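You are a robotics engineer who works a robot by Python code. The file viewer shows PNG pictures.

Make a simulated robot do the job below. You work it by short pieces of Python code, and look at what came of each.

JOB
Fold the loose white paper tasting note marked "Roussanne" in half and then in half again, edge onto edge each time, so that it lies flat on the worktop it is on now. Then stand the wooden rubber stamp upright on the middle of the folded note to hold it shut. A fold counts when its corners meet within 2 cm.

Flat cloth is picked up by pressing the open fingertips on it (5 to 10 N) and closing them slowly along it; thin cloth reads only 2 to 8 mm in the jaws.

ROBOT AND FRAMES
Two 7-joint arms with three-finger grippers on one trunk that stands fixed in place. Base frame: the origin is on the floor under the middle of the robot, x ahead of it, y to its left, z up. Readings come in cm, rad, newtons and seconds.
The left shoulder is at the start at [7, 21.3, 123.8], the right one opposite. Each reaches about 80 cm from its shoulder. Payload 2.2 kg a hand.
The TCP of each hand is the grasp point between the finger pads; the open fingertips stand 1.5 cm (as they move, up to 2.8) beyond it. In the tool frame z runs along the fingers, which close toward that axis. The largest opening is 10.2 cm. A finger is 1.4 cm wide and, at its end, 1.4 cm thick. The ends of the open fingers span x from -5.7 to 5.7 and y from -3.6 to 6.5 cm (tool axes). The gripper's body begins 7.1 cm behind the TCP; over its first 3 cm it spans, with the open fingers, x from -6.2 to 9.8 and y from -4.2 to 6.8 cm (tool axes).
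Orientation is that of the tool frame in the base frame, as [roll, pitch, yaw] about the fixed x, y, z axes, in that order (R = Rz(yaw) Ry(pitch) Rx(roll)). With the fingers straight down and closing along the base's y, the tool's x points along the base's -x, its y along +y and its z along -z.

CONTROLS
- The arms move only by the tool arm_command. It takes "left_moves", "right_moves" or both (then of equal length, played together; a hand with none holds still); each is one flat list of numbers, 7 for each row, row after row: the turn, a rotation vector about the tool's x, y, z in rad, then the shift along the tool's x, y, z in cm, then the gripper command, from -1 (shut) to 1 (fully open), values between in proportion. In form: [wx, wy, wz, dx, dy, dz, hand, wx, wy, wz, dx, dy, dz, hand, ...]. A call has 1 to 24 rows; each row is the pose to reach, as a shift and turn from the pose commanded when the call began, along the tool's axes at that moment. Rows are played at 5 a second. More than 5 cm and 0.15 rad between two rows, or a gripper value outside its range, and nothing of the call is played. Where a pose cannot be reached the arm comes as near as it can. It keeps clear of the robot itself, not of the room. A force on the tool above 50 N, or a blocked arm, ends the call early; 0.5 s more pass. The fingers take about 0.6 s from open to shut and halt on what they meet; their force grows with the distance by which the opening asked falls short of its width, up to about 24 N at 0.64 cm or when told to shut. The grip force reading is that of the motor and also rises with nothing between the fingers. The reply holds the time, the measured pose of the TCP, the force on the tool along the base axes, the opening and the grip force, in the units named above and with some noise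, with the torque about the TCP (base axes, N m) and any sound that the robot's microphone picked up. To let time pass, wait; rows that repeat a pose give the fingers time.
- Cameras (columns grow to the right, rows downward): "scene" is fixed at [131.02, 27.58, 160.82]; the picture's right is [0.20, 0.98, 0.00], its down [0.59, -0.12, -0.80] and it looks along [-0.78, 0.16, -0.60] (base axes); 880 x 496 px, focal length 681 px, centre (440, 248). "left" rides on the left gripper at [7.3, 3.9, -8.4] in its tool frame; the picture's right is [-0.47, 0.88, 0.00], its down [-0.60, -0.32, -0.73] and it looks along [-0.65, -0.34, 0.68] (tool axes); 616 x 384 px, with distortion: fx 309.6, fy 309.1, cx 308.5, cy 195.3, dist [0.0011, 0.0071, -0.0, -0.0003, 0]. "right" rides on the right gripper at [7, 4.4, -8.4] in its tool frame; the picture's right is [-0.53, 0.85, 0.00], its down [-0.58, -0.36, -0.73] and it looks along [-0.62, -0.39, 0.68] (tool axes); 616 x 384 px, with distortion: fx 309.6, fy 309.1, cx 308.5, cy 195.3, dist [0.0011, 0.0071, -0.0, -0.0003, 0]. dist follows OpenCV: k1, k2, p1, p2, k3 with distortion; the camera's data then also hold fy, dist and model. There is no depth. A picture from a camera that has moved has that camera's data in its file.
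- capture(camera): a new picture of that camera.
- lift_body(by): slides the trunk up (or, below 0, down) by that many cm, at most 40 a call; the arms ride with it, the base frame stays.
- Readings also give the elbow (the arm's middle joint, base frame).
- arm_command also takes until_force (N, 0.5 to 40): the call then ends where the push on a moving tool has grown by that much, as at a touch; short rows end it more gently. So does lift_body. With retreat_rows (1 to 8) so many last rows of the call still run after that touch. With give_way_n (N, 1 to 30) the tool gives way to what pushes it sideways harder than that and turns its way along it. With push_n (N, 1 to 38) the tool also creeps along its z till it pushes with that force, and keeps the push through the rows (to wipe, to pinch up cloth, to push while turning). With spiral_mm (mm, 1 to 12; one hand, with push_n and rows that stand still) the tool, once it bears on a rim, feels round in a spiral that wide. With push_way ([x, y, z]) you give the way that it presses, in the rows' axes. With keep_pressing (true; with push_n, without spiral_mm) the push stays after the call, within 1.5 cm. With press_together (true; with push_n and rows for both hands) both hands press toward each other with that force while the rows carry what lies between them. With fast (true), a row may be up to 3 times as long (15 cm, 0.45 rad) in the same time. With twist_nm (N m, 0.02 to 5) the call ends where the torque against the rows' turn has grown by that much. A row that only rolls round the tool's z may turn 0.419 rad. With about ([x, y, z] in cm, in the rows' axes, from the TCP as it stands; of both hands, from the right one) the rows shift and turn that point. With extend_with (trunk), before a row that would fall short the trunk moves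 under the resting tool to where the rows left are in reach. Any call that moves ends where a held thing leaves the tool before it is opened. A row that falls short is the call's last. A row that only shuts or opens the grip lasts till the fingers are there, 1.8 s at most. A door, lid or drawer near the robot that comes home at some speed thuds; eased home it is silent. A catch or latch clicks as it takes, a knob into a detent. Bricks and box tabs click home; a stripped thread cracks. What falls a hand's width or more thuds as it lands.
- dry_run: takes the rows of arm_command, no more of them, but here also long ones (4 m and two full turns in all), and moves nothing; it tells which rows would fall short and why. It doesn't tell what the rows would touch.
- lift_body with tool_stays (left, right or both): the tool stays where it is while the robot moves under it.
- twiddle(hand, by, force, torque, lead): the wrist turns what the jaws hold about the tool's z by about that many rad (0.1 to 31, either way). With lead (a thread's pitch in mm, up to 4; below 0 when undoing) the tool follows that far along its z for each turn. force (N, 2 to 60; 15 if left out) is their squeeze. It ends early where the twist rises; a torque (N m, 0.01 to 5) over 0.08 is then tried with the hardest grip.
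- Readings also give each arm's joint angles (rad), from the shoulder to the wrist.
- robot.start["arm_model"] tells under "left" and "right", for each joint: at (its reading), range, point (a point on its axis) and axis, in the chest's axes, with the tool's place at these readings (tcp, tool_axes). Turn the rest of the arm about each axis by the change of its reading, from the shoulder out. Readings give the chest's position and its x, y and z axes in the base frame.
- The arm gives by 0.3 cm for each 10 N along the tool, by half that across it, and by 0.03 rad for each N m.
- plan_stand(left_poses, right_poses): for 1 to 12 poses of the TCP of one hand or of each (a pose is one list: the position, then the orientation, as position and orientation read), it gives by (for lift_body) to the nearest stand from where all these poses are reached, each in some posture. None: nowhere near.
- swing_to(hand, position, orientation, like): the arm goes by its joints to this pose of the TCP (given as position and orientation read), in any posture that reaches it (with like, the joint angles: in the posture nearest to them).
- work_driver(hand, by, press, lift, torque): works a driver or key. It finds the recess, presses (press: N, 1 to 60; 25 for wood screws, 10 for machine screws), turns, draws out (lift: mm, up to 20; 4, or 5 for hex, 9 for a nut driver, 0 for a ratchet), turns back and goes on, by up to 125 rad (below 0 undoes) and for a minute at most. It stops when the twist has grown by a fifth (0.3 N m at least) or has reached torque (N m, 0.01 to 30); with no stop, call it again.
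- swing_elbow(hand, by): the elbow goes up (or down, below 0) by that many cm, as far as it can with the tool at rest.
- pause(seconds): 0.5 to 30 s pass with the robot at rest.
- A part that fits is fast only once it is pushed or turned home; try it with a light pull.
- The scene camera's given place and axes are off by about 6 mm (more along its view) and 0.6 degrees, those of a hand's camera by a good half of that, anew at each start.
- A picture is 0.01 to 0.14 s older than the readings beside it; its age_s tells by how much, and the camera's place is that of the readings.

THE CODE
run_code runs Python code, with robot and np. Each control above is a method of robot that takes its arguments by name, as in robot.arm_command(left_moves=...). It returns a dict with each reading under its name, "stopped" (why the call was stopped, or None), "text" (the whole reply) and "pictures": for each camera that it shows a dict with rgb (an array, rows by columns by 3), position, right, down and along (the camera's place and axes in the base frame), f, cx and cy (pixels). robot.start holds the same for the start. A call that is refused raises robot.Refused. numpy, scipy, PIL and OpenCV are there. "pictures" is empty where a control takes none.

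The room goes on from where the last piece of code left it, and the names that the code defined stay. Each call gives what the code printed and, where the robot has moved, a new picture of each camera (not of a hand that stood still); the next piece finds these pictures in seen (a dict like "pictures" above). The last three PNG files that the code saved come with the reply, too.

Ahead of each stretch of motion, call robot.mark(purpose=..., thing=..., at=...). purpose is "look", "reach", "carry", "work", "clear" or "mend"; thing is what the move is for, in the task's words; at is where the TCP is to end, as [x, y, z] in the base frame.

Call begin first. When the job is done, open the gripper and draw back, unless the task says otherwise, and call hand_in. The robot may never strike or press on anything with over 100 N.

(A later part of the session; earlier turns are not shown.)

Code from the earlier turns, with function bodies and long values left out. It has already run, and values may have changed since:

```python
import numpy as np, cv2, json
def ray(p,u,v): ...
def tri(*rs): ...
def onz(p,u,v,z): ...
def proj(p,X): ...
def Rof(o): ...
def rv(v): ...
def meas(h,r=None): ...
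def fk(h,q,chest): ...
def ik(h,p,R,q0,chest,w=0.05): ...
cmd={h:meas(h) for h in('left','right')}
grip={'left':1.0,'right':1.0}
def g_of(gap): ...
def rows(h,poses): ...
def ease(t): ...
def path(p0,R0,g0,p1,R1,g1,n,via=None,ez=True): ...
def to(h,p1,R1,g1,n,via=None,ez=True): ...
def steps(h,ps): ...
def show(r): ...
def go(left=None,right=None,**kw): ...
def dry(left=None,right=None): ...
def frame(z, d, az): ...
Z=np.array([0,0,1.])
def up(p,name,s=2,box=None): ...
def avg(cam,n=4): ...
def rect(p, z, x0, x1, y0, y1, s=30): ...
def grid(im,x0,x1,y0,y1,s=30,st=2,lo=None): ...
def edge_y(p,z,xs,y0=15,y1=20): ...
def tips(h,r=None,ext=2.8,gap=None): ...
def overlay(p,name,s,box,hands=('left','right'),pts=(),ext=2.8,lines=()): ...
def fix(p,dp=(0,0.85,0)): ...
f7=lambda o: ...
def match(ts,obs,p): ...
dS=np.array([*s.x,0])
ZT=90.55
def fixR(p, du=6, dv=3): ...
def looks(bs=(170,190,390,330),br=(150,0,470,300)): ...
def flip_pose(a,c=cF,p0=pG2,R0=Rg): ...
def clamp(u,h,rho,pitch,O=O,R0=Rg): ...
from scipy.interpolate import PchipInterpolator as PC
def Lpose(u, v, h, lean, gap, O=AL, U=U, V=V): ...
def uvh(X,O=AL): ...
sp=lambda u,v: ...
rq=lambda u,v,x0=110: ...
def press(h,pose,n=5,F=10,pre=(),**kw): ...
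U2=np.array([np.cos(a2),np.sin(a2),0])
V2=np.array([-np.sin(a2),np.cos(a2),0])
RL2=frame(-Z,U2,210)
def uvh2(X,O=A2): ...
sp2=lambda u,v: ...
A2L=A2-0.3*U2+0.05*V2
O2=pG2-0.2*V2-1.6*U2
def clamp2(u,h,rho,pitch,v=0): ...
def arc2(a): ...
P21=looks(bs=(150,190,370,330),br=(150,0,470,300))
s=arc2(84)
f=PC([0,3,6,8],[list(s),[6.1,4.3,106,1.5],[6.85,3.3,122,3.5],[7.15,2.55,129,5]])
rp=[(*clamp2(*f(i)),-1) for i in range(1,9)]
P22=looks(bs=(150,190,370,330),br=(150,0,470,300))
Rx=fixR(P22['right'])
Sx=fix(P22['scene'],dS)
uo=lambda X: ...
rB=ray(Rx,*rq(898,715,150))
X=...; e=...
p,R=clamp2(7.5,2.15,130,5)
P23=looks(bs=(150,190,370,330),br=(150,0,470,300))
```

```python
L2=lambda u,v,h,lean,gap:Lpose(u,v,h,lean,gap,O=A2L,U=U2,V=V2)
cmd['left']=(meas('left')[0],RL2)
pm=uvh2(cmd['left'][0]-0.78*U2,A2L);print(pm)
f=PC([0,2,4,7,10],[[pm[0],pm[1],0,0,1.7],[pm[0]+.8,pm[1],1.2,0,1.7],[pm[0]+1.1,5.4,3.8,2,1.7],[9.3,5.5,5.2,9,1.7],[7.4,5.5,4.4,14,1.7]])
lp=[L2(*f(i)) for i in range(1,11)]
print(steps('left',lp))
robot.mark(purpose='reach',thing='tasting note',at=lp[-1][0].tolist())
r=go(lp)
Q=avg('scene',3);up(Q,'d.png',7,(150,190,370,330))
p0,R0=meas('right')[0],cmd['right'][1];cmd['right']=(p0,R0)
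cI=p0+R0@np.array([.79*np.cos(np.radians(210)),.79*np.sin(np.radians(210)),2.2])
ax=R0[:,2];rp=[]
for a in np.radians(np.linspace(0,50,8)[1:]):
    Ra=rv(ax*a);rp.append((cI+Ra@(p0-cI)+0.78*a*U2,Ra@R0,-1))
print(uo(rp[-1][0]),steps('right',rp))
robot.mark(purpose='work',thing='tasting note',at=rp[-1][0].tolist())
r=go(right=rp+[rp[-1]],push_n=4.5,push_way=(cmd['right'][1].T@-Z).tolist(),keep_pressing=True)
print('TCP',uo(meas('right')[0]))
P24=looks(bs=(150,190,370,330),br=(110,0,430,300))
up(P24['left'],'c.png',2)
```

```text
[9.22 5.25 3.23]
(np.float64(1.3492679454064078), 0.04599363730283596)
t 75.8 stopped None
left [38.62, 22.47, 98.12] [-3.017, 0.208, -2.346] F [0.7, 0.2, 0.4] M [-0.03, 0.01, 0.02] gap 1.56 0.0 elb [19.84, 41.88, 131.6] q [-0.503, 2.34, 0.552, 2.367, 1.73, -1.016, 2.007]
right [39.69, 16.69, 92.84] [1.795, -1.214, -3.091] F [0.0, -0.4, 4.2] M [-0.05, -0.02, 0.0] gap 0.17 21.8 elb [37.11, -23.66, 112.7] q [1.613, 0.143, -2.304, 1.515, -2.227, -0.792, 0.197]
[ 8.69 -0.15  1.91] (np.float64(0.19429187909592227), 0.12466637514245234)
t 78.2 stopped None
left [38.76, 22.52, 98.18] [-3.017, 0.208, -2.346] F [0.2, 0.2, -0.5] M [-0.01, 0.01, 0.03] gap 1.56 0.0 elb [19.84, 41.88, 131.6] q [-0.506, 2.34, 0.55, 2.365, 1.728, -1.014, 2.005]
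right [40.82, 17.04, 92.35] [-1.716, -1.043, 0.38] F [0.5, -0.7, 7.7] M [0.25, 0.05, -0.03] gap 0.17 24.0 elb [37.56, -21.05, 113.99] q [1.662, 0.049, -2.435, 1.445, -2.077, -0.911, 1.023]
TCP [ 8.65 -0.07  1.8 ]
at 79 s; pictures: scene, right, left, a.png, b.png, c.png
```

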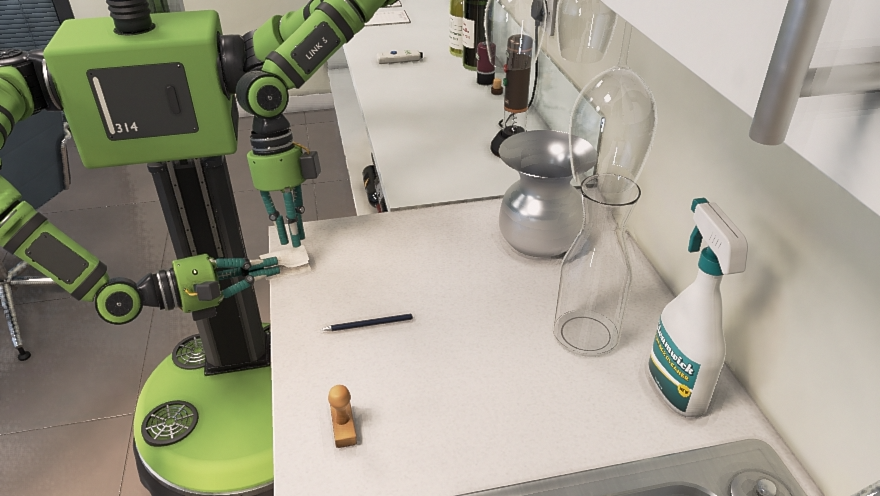

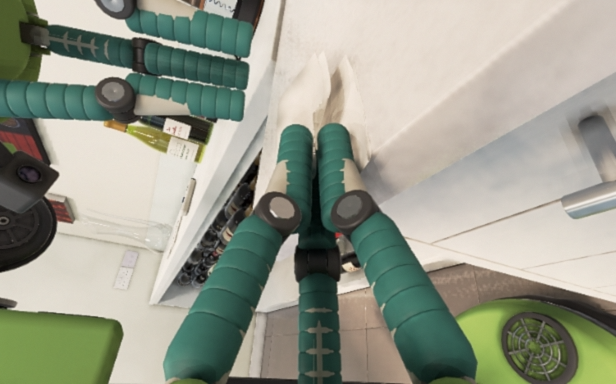

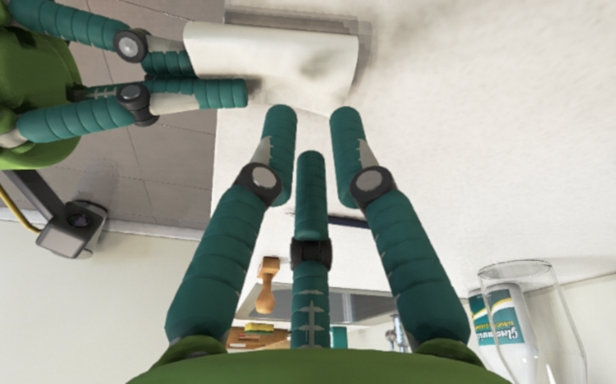

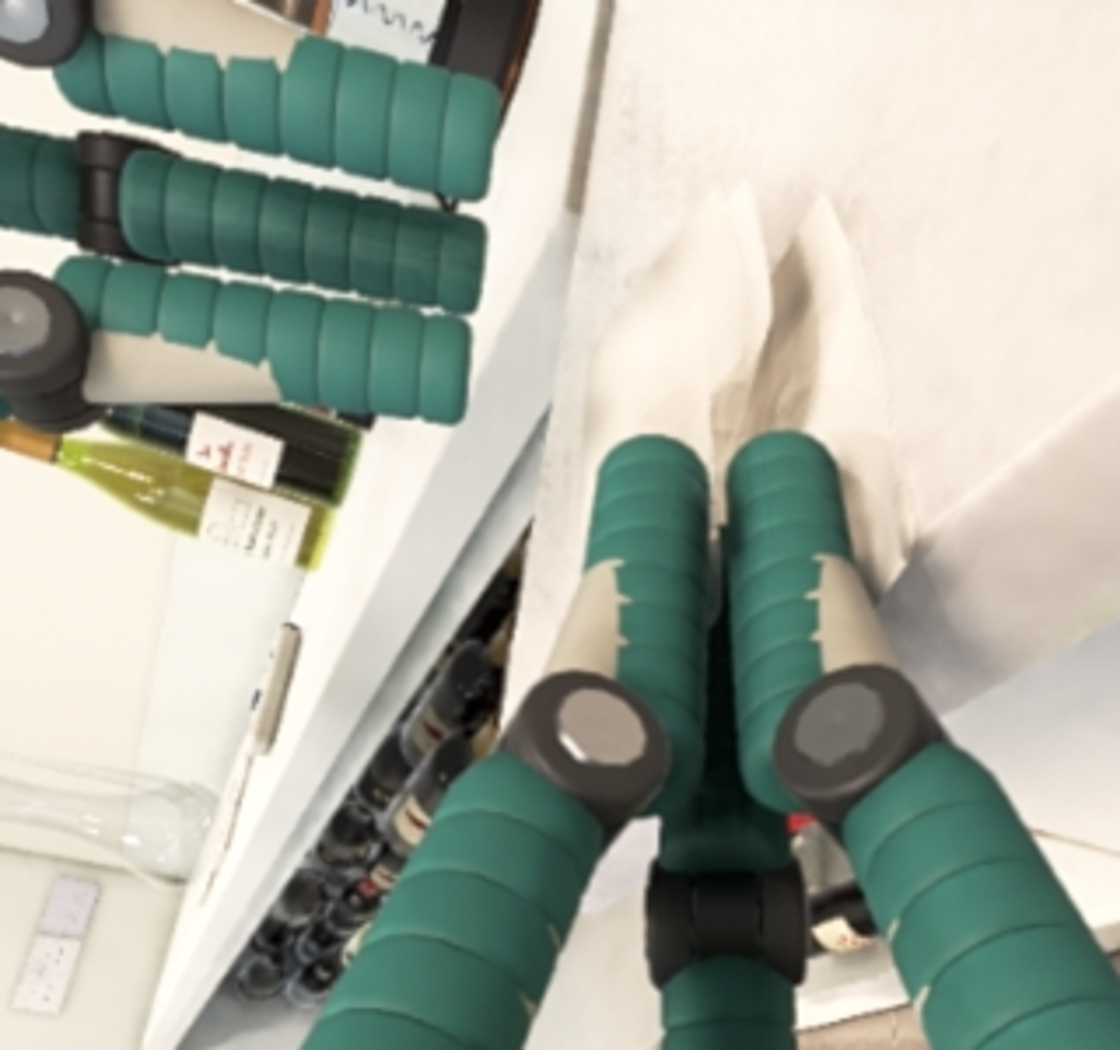

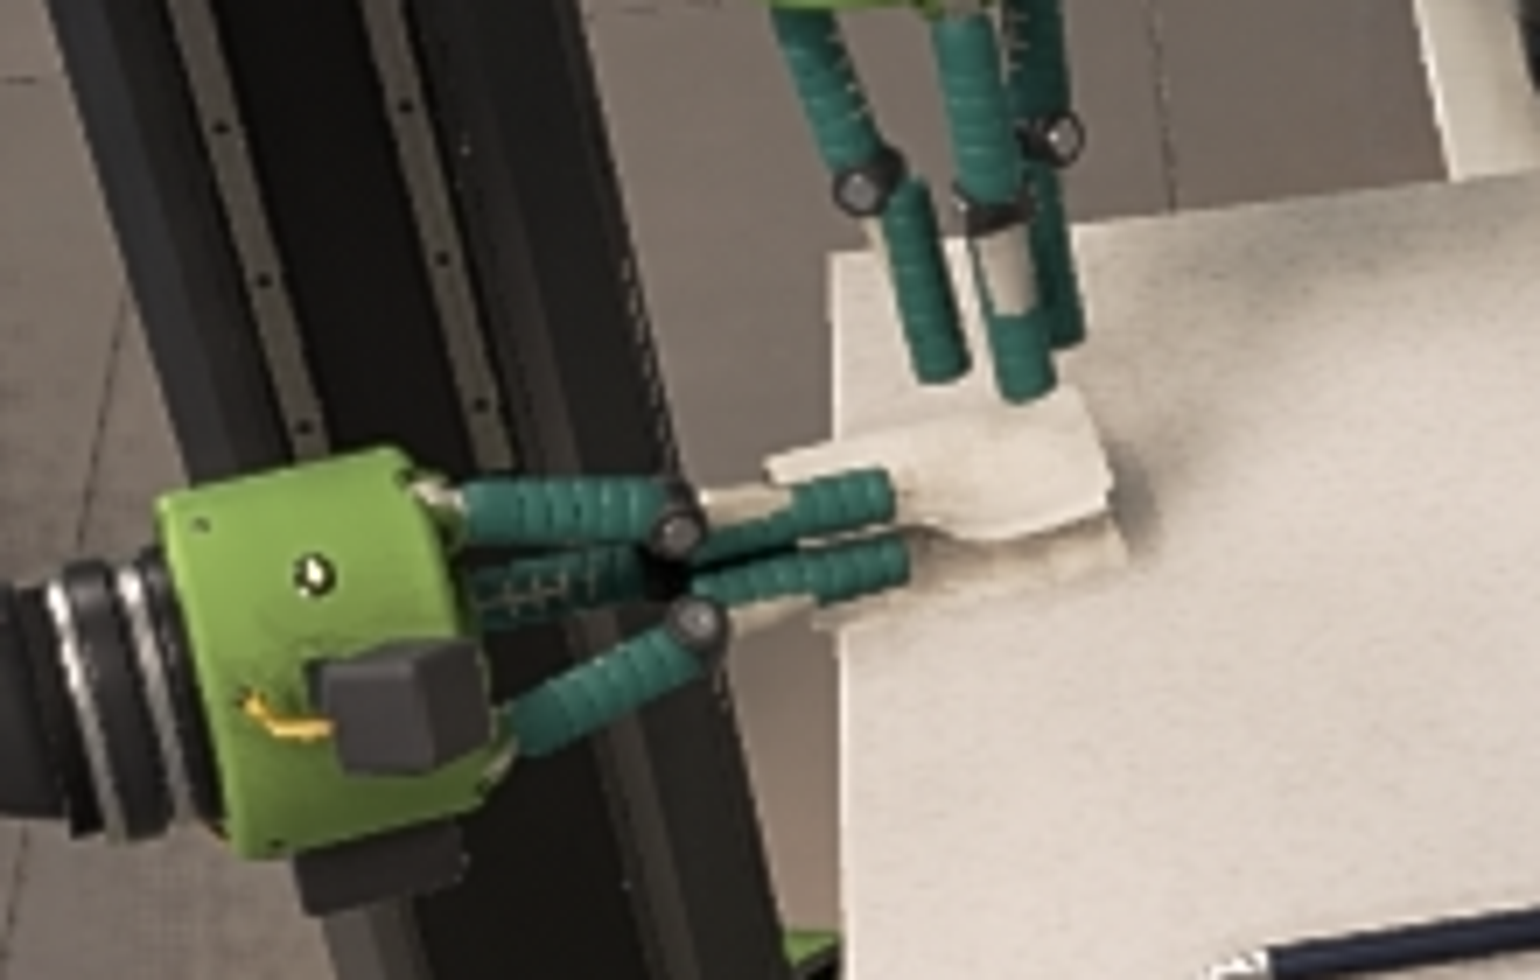

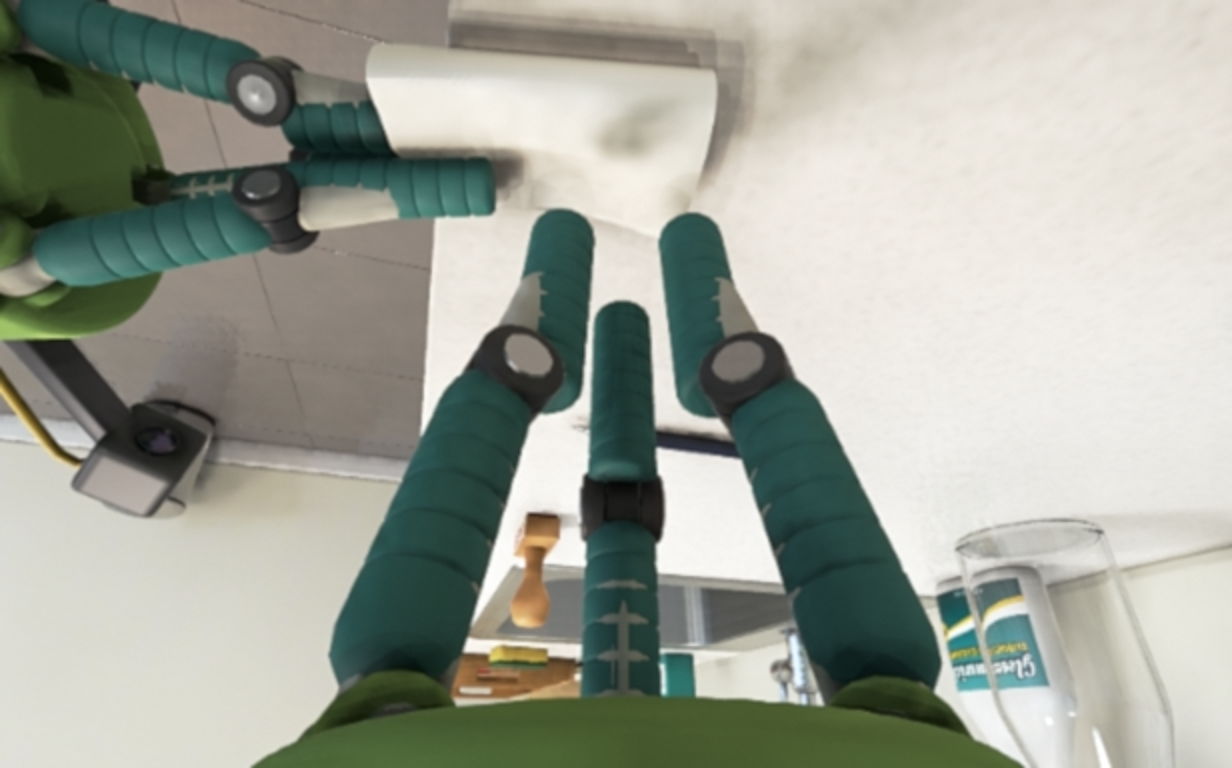

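```python
Rx=fixR(P24['right']);Sx=fix(P24['scene'],dS)
ul=lambda X:uvh2(X,A2L)
for k,a,b in(('outer top',(1113,482),(719,186)),('inner top',(1108,503),(747,180)),('bottom',(1128,560),(824,194))):
    X,e=tri(ray(Sx,*sp2(*a)),ray(Rx,*rq(*b)));print(k,ul(X),e)
X,e=tri(ray(Sx,*sp2(818,627)),ray(Rx,*rq(908,560)));print('B2',ul(X),e)
for nm,p,px in(('scene',Sx,sp2(950,412)),('left',P24['left'],(600/2,60/2))):
    o,d=ray(p,*px)
    for h in(0.5,1.5,2.5):print(nm,ul(o+d*(ZT+h-o[2])/d[2]))
print([ul(t) for t in tips('right',ext=2.4)],[ul(t) for t in tips('left',gap=1.7)])
up(P24['right'],'a.png',8,(260,30,400,170));up(P24['scene'],'b.png',14,(245,235,325,290))
```

```text
outer top [10.2   6.96  2.09] [np.float64(0.047896058773996136), np.float64(0.047896058773992396)]
inner top [10.55  6.69  1.83] [np.float64(0.0692754375257011), np.float64(0.06927543752569468)]
bottom [10.9   6.88  0.54] [np.float64(0.24223844935175215), np.float64(0.242238449351744)]
B2 [10.24 -0.26  0.48] [np.float64(0.10006333449872327), np.float64(0.10006333449874369)]
scene [3.81 4.72 0.5 ]
scene [5.16 4.47 1.5 ]
scene [6.51 4.21 2.5 ]
left [6.28 4.91 0.5 ]
left [5.64 4.93 1.5 ]
left [5.   4.95 2.5 ]
[array([9.03, 2.06, 1.23]), array([7.67, 2.07, 1.23]), array([8.35, 2.15, 2.41])] [array([7.68, 6.87, 4.72]), array([9.93, 5.52, 5.28]), array([7.67, 4.18, 4.73])]
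at 79 s; pictures: a.png, b.png
```

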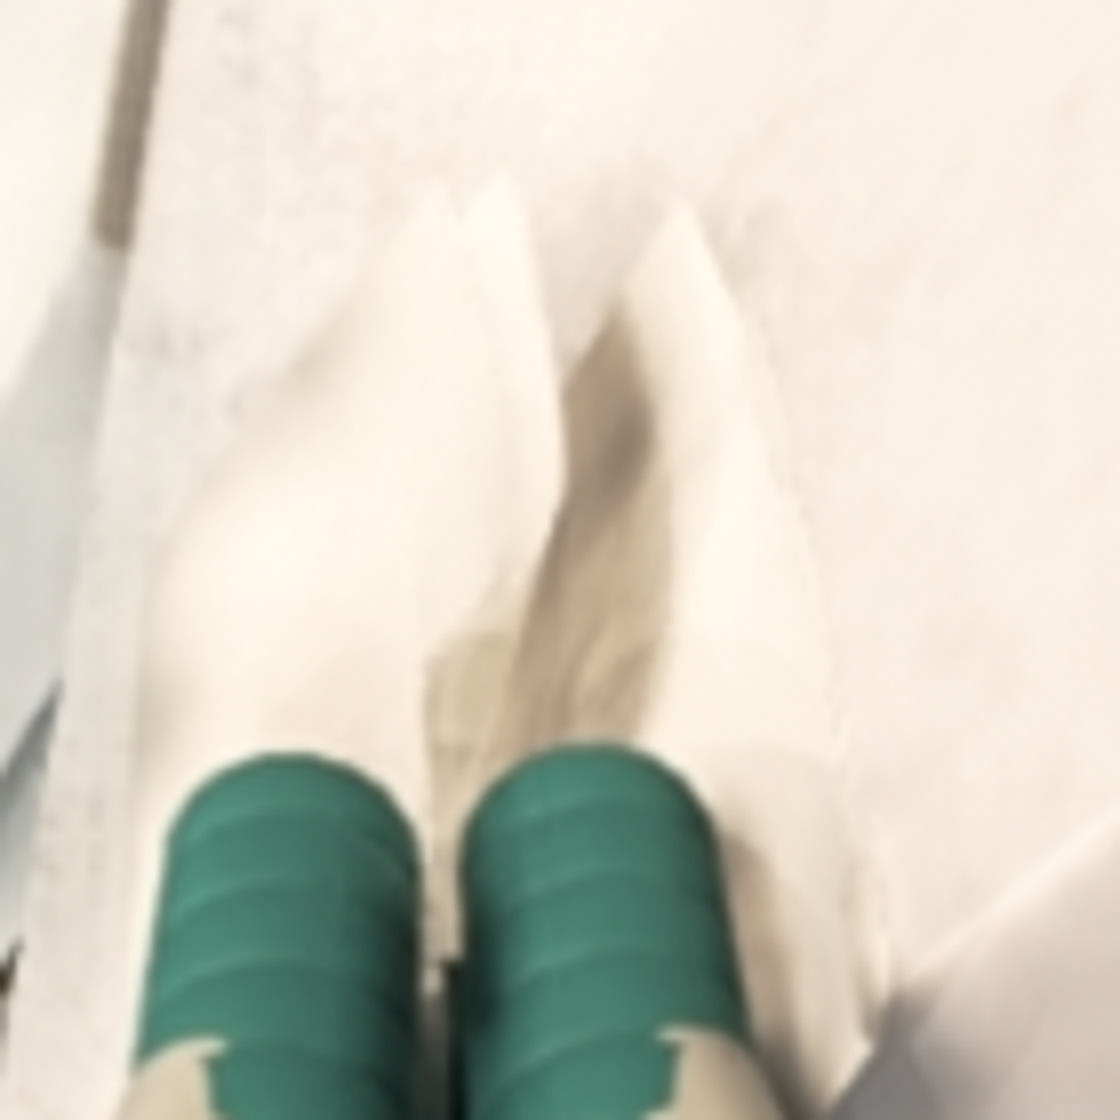

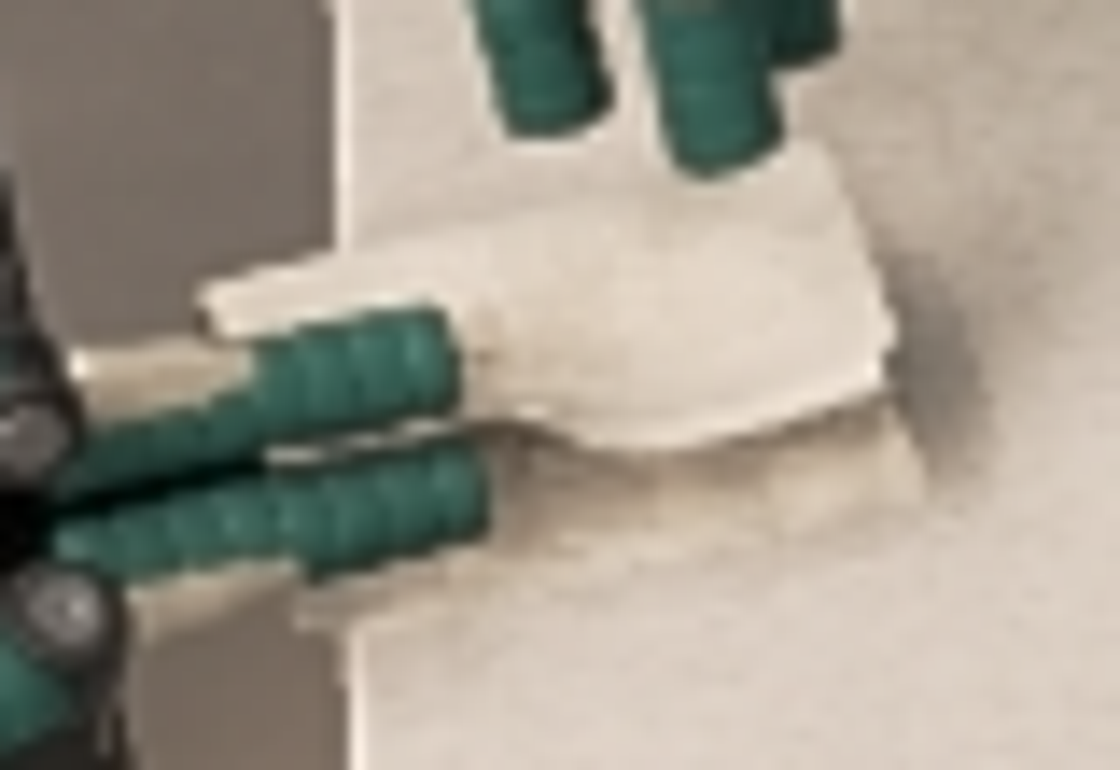

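```python
f=PC([0,3,6,8],[[7.4,5.5,4.4,14,1.7],[6.9,5.45,2.3,14,1.7],[6.4,5.4,1.1,14,1.7],[6.1,5.4,0.6,14,1.7]])
lp=[L2(*f(i)) for i in range(1,9)]
robot.mark(purpose='work',thing='tasting note',at=(lp[-1][0]-0.4*Z).tolist())
r=go(lp,until_force=10)
P25=looks(bs=(150,190,370,330),br=(110,0,430,300))
up(P25['left'],'c.png',2)
print([ul(t) for t in tips('left',gap=1.7)])
```

```text
t 81.9 stopped None
left [37.77, 21.9, 94.61] [-3.004, 0.213, -2.34] F [5.0, -0.6, 8.0] M [-0.14, -0.1, 0.08] gap 1.54 0.1 elb [21.76, 42.51, 129.55] q [-0.639, 2.318, 0.567, 2.431, 1.529, -0.993, 2.173]
right [40.73, 17.11, 92.42] [-1.718, -1.046, 0.389] F [-0.5, 0.6, 7.5] M [0.13, -0.06, 0.09] gap 0.21 23.8 elb [37.29, -20.62, 114.1] q [1.655, 0.044, -2.436, 1.438, -2.084, -0.916, 1.023]
[array([6.59, 6.5 , 1.14]), array([8.84, 5.16, 1.74]), array([6.59, 3.81, 1.17])]
at 82 s; pictures: scene, left, a.png, b.png, c.png
```

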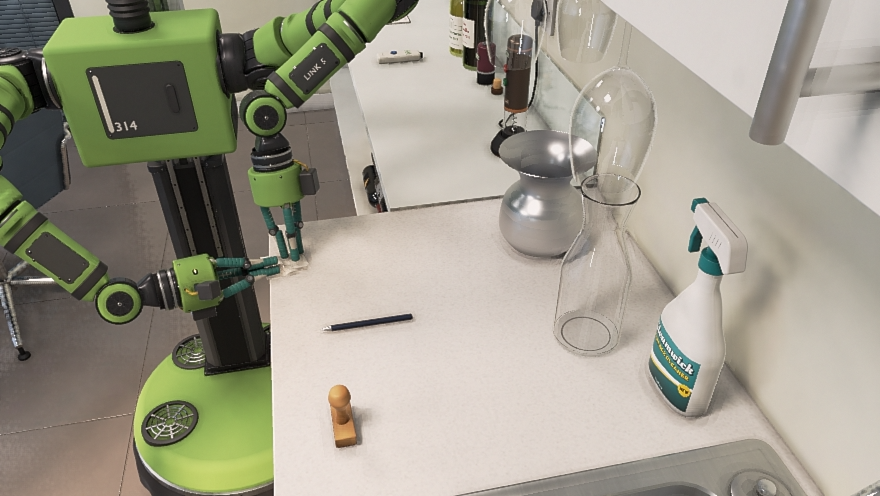

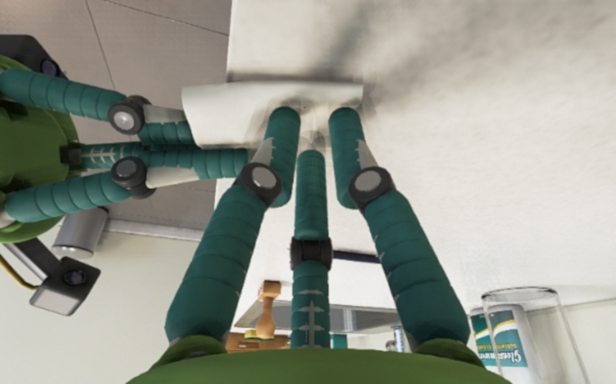

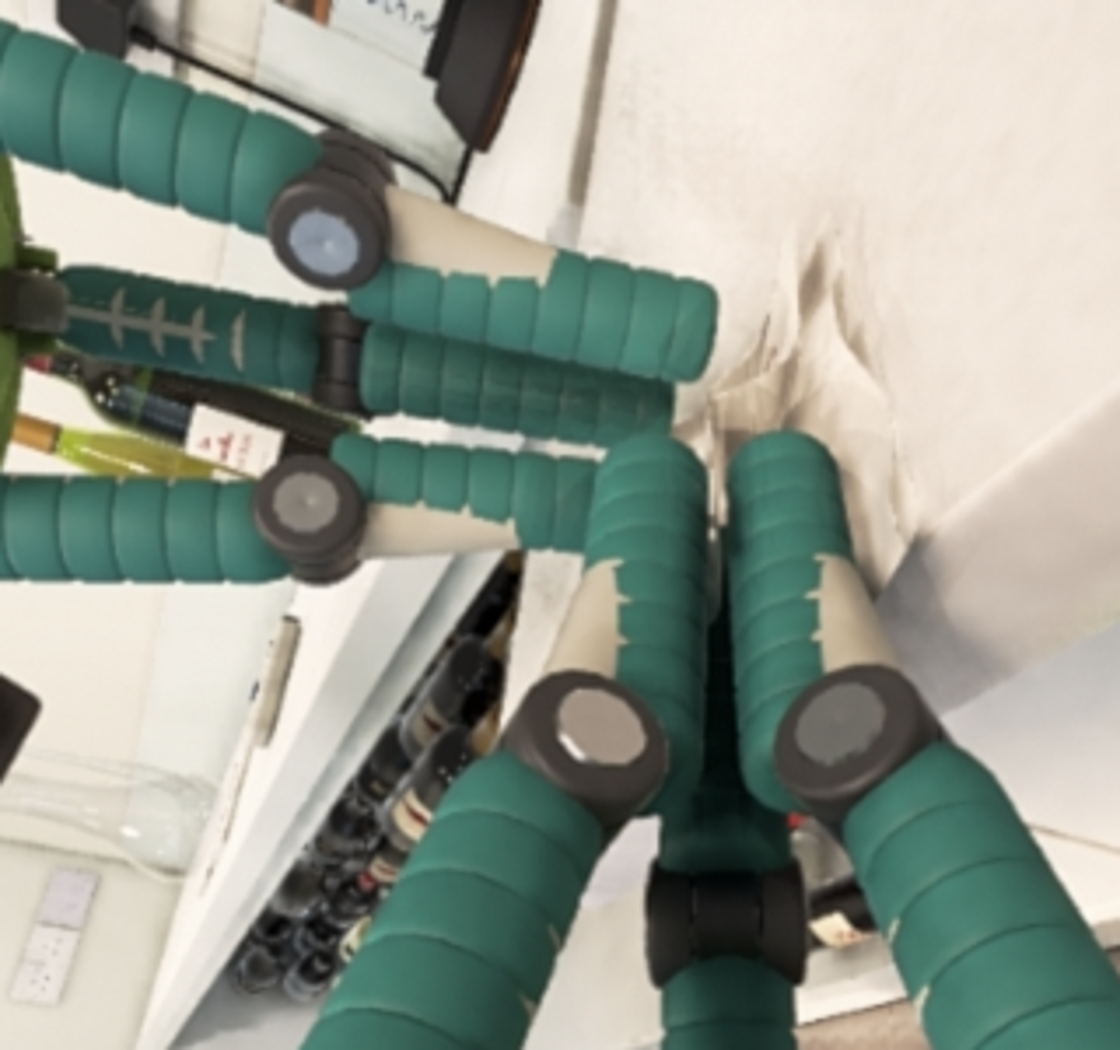

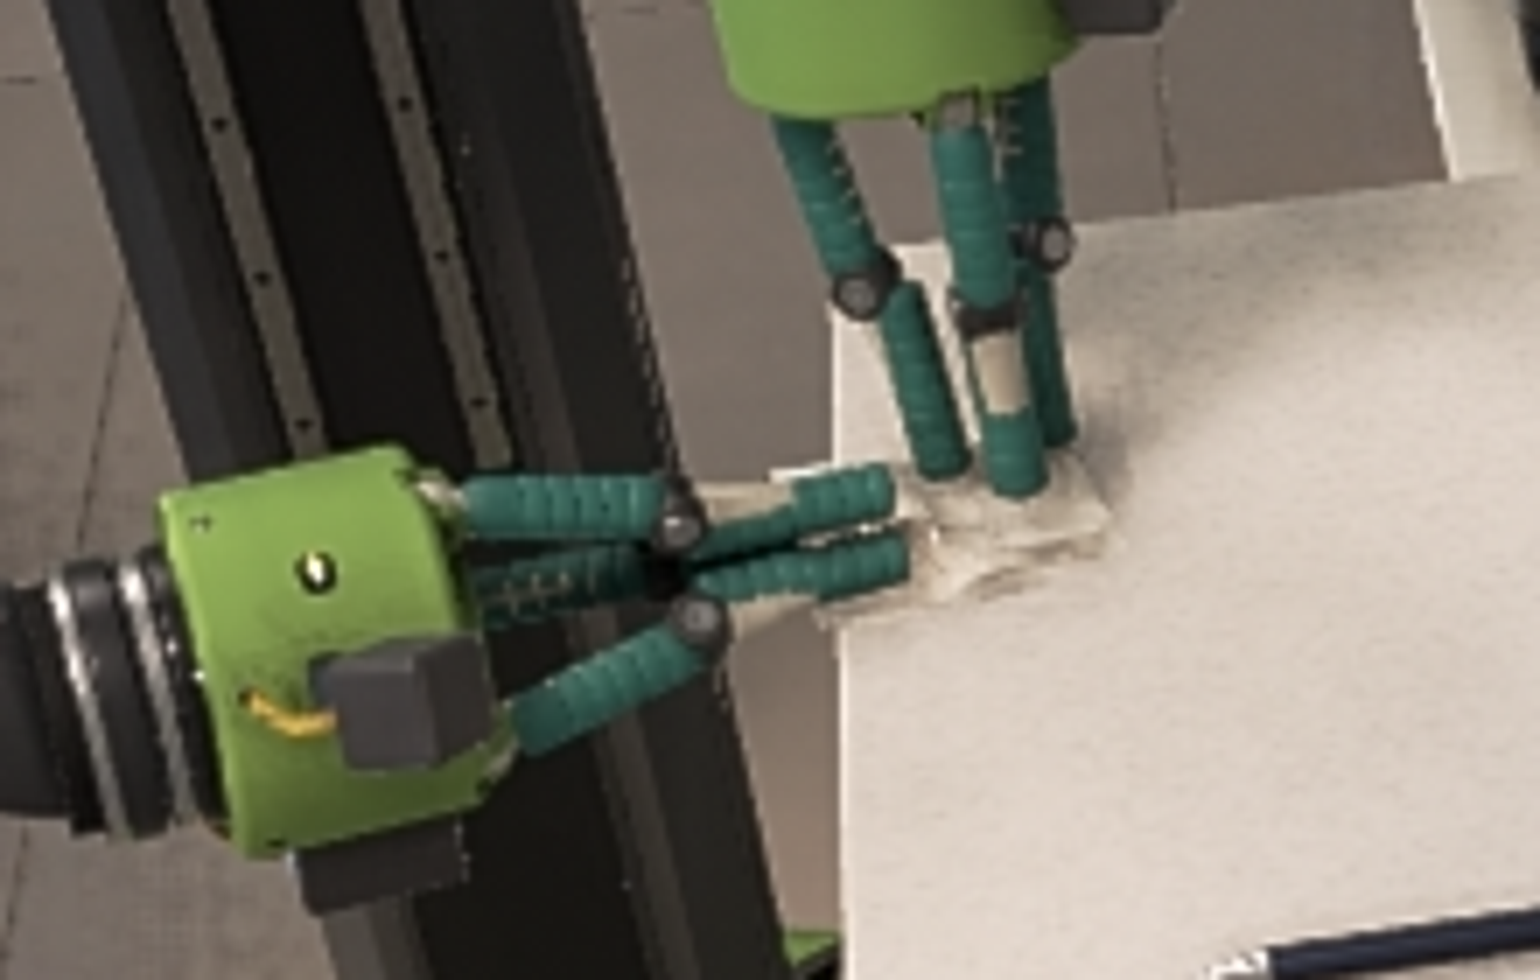

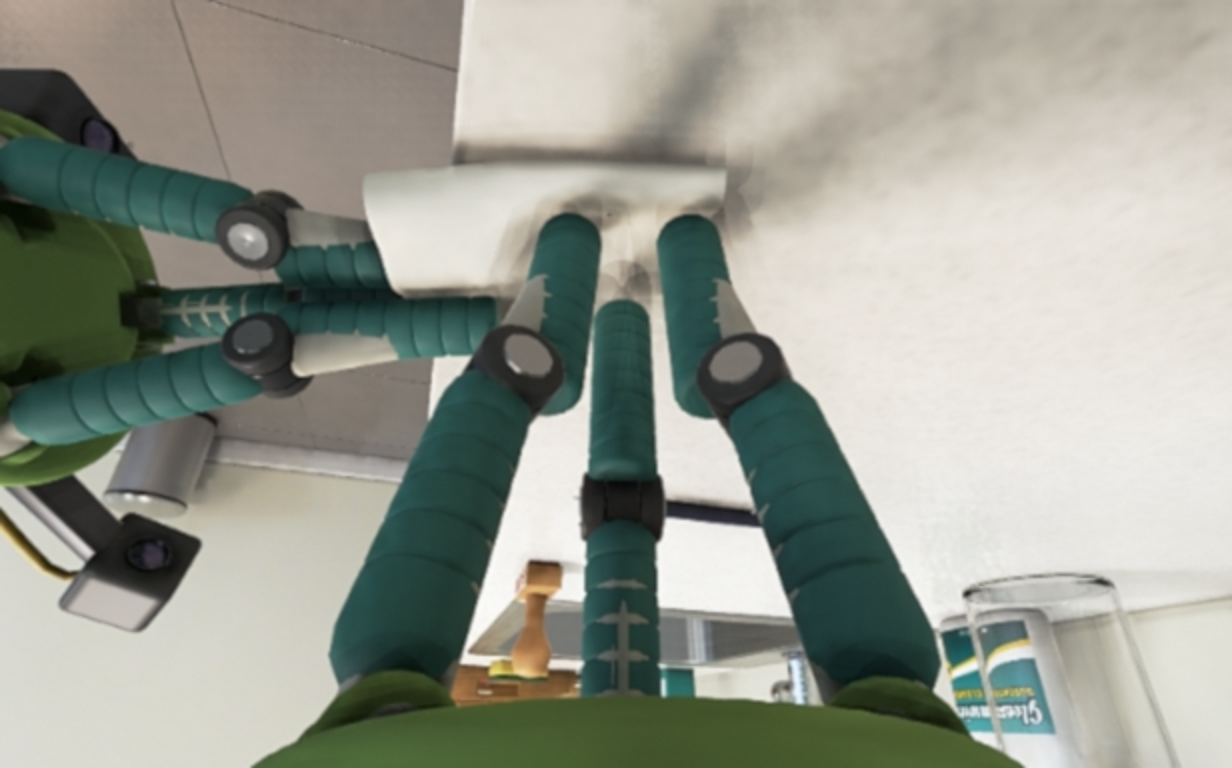

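```python
pl=meas('left')[0]+0.1*U2;Rl=cmd['left'][1]
p0,R0=meas('right')[0],cmd['right'][1];cmd['right']=(p0,R0)
g1=g_of(1.2)
rp=[(p0,R0,-1),(p0+0.3*Z,R0,g_of(0.6)),(p0+0.55*Z,R0,g1),(p0+0.55*Z,R0,g1)]+[(p0+0.55*Z-R0[:,2]*s,R0,g1) for s in(0.6,1.6,2.8,4.0,4.8)]
lp=[(pl,Rl,grip['left'])]*len(rp)
robot.mark(purpose='clear',thing='tasting note',at=rp[-1][0].tolist())
r=go(lp,rp)
P26=looks(bs=(150,190,370,330),br=(110,0,430,300))
up(P26['left'],'c.png',2)
print([ul(t) for t in tips('left',gap=1.7)])
```

```text
t 84.2 stopped None
left [38.16, 22.01, 94.3] [-3.018, 0.207, -2.345] F [0.2, -0.4, 0.8] M [-0.02, 0.03, 0.01] gap 1.57 0.0 elb [22.02, 42.24, 129.09] q [-0.644, 2.328, 0.576, 2.409, 1.559, -0.998, 2.145]
right [41.92, 12.48, 92.91] [-1.728, -1.042, 0.4] F [0.0, -0.2, -0.1] M [-0.01, -0.01, 0.0] gap 0.99 0.1 elb [36.86, -26.4, 112.91] q [1.634, 0.236, -2.332, 1.494, -2.332, -0.878, 1.154]
[array([6.96, 6.53, 0.84]), array([9.22, 5.18, 1.4 ]), array([6.96, 3.85, 0.85])]
at 84 s; pictures: scene, right, left, a.png, b.png, c.png
```

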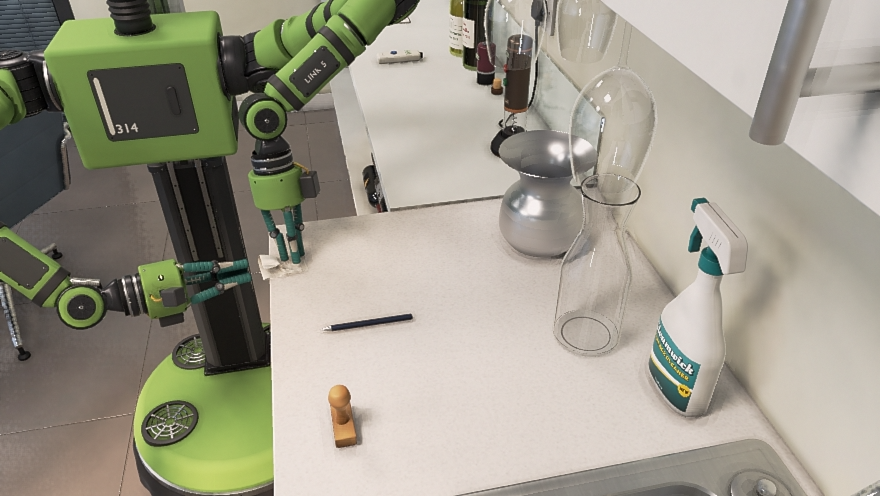

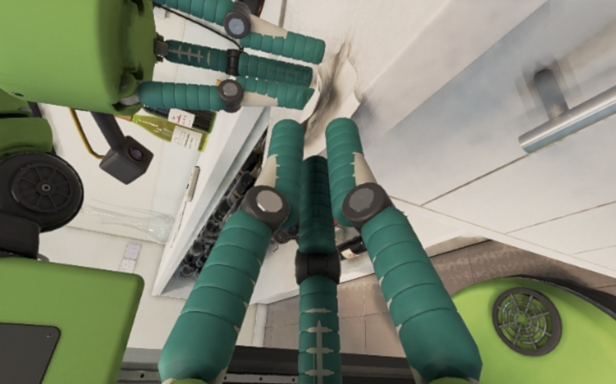

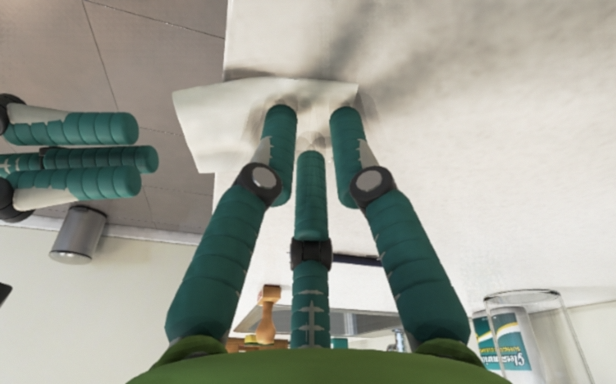

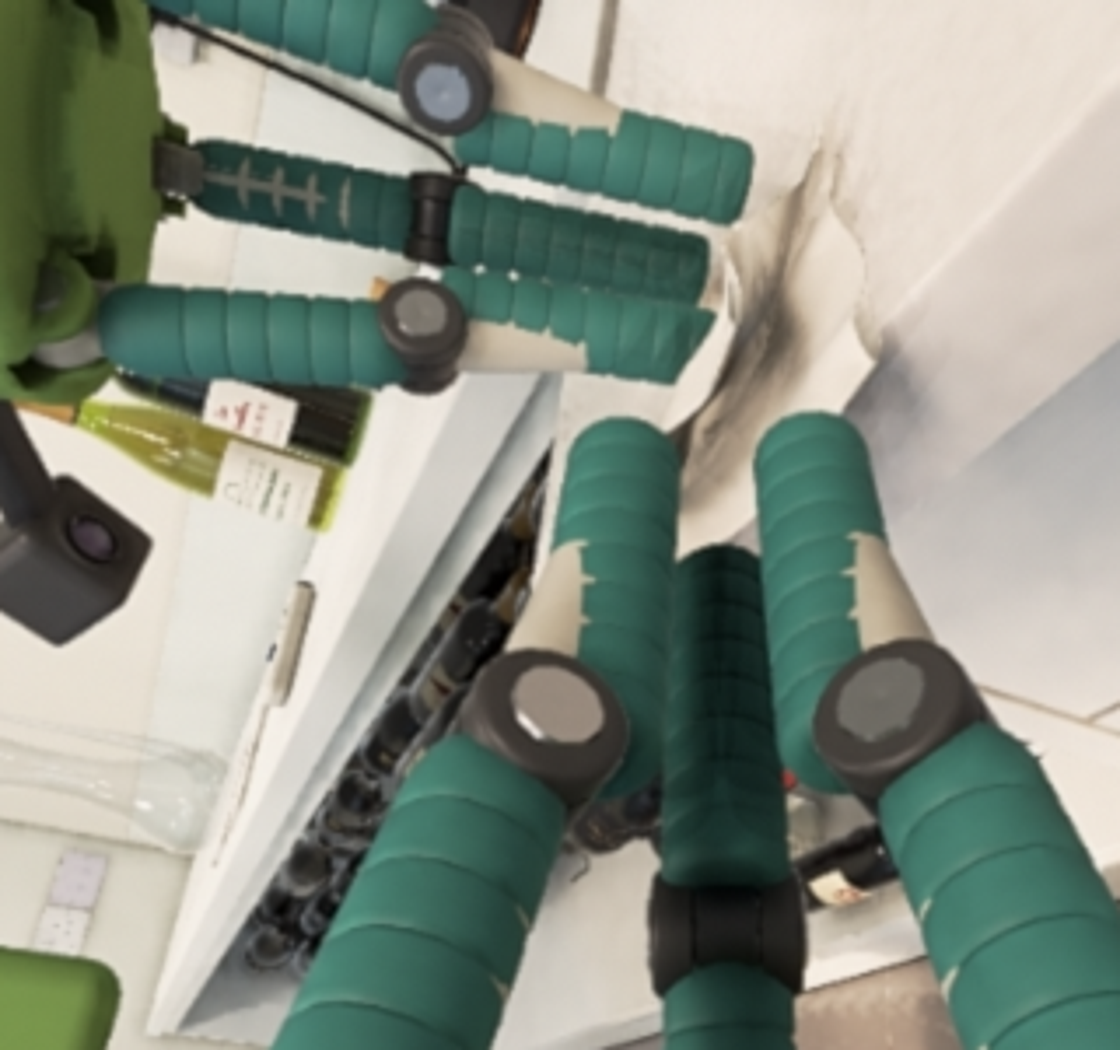

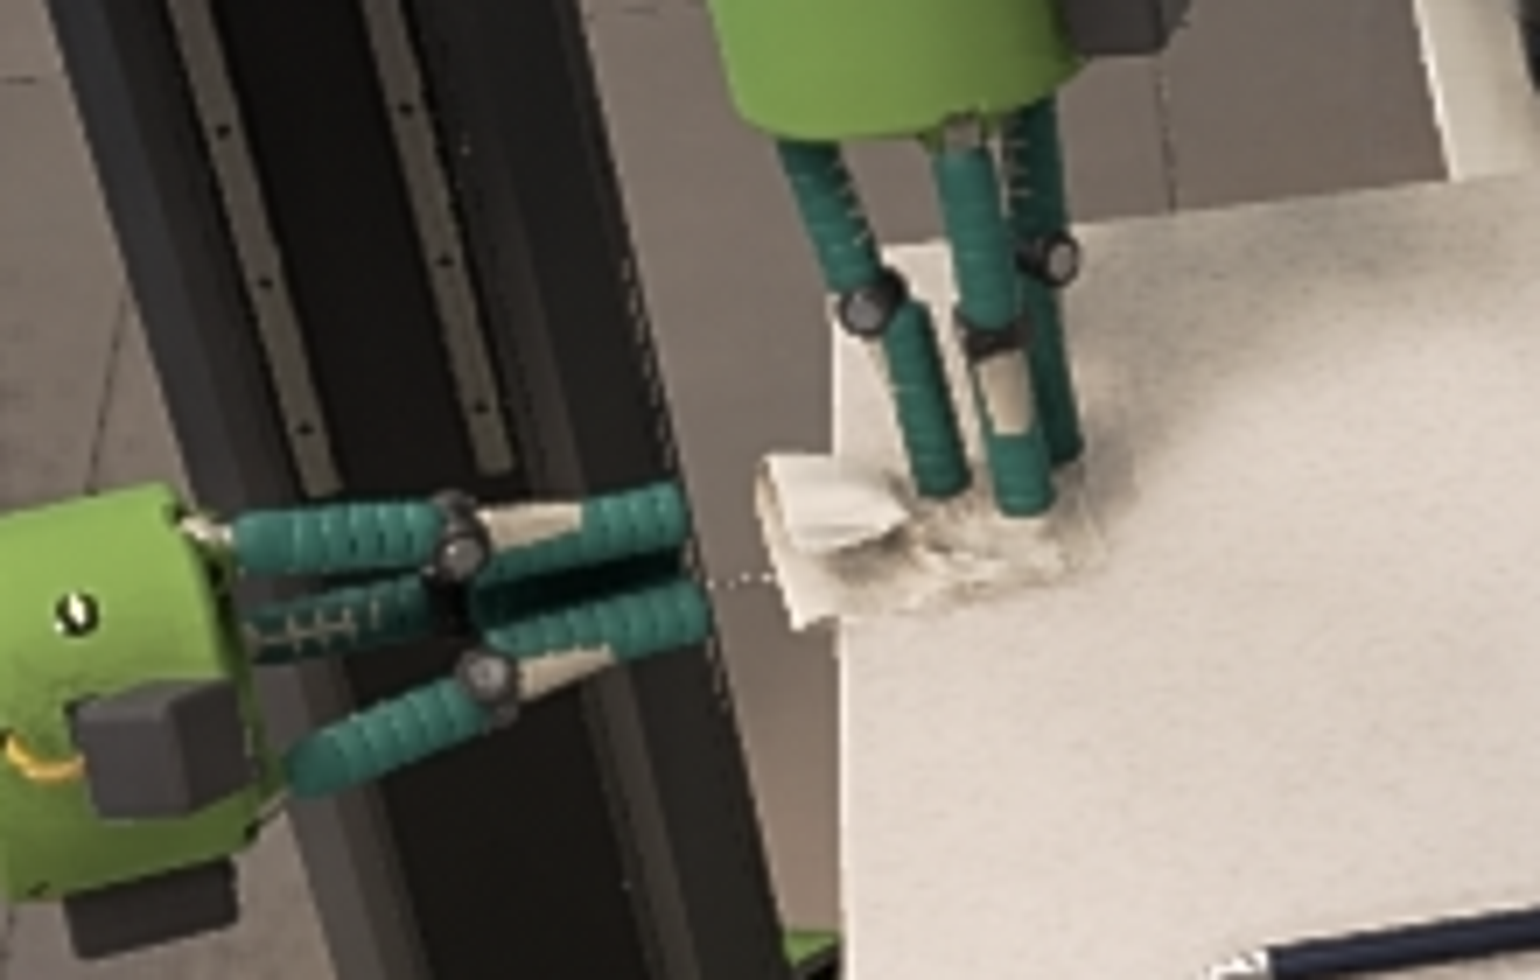

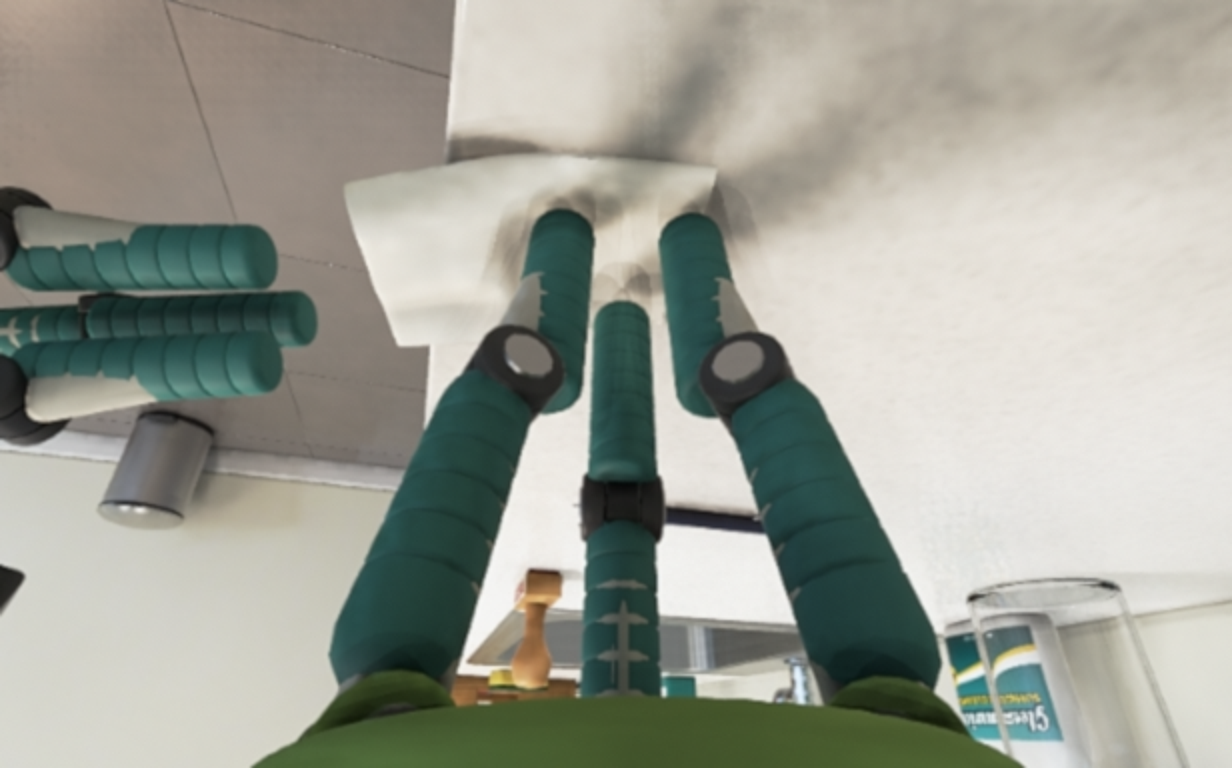

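```python
p0,R0=meas('left')[0],cmd['left'][1];cmd['left']=(p0,R0)
dM=np.array([1.0,7.0,0])
lp=[(p0-0.1*Z,R0,grip['left'])]*2+[(p-0.1*Z,R,g) for p,R,g in to('left',p0+dM,None,None,9)]
robot.mark(purpose='carry',thing='tasting note',at=(p0+dM).tolist())
r=go(lp,push_n=5,push_way=(R0.T@-Z).tolist())
A3=A2L+dM;ul=lambda X:uvh2(X,A3)
print([ul(t) for t in tips('left',gap=1.7)])
P27={c:avg(c,3) for c in('left','scene','right')}
up(P27['right'],'a.png',6,(240,0,420,160));up(P27['scene'],'b.png',12,(280,210,380,300));up(P27['left'],'c.png',2)
```

```text
t 87.0 stopped None
left [39.06, 29.0, 94.13] [-3.012, 0.208, -2.348] F [0.2, -0.2, 5.1] M [-0.08, 0.01, -0.02] gap 1.57 0.1 elb [16.98, 46.98, 125.9] q [-0.503, 2.091, 0.386, 2.342, 1.536, -1.059, 1.848]
right [41.92, 12.44, 92.9] [-1.73, -1.042, 0.398] F [-0.2, -0.5, -0.2] M [-0.02, -0.02, -0.04] gap 0.99 0.0 elb [36.97, -26.37, 113.07] q [1.634, 0.236, -2.332, 1.492, -2.332, -0.88, 1.155]
[array([6.88, 6.53, 0.67]), array([9.13, 5.18, 1.24]), array([6.87, 3.85, 0.68])]
at 87 s; pictures: scene, left, a.png, b.png, c.png
```

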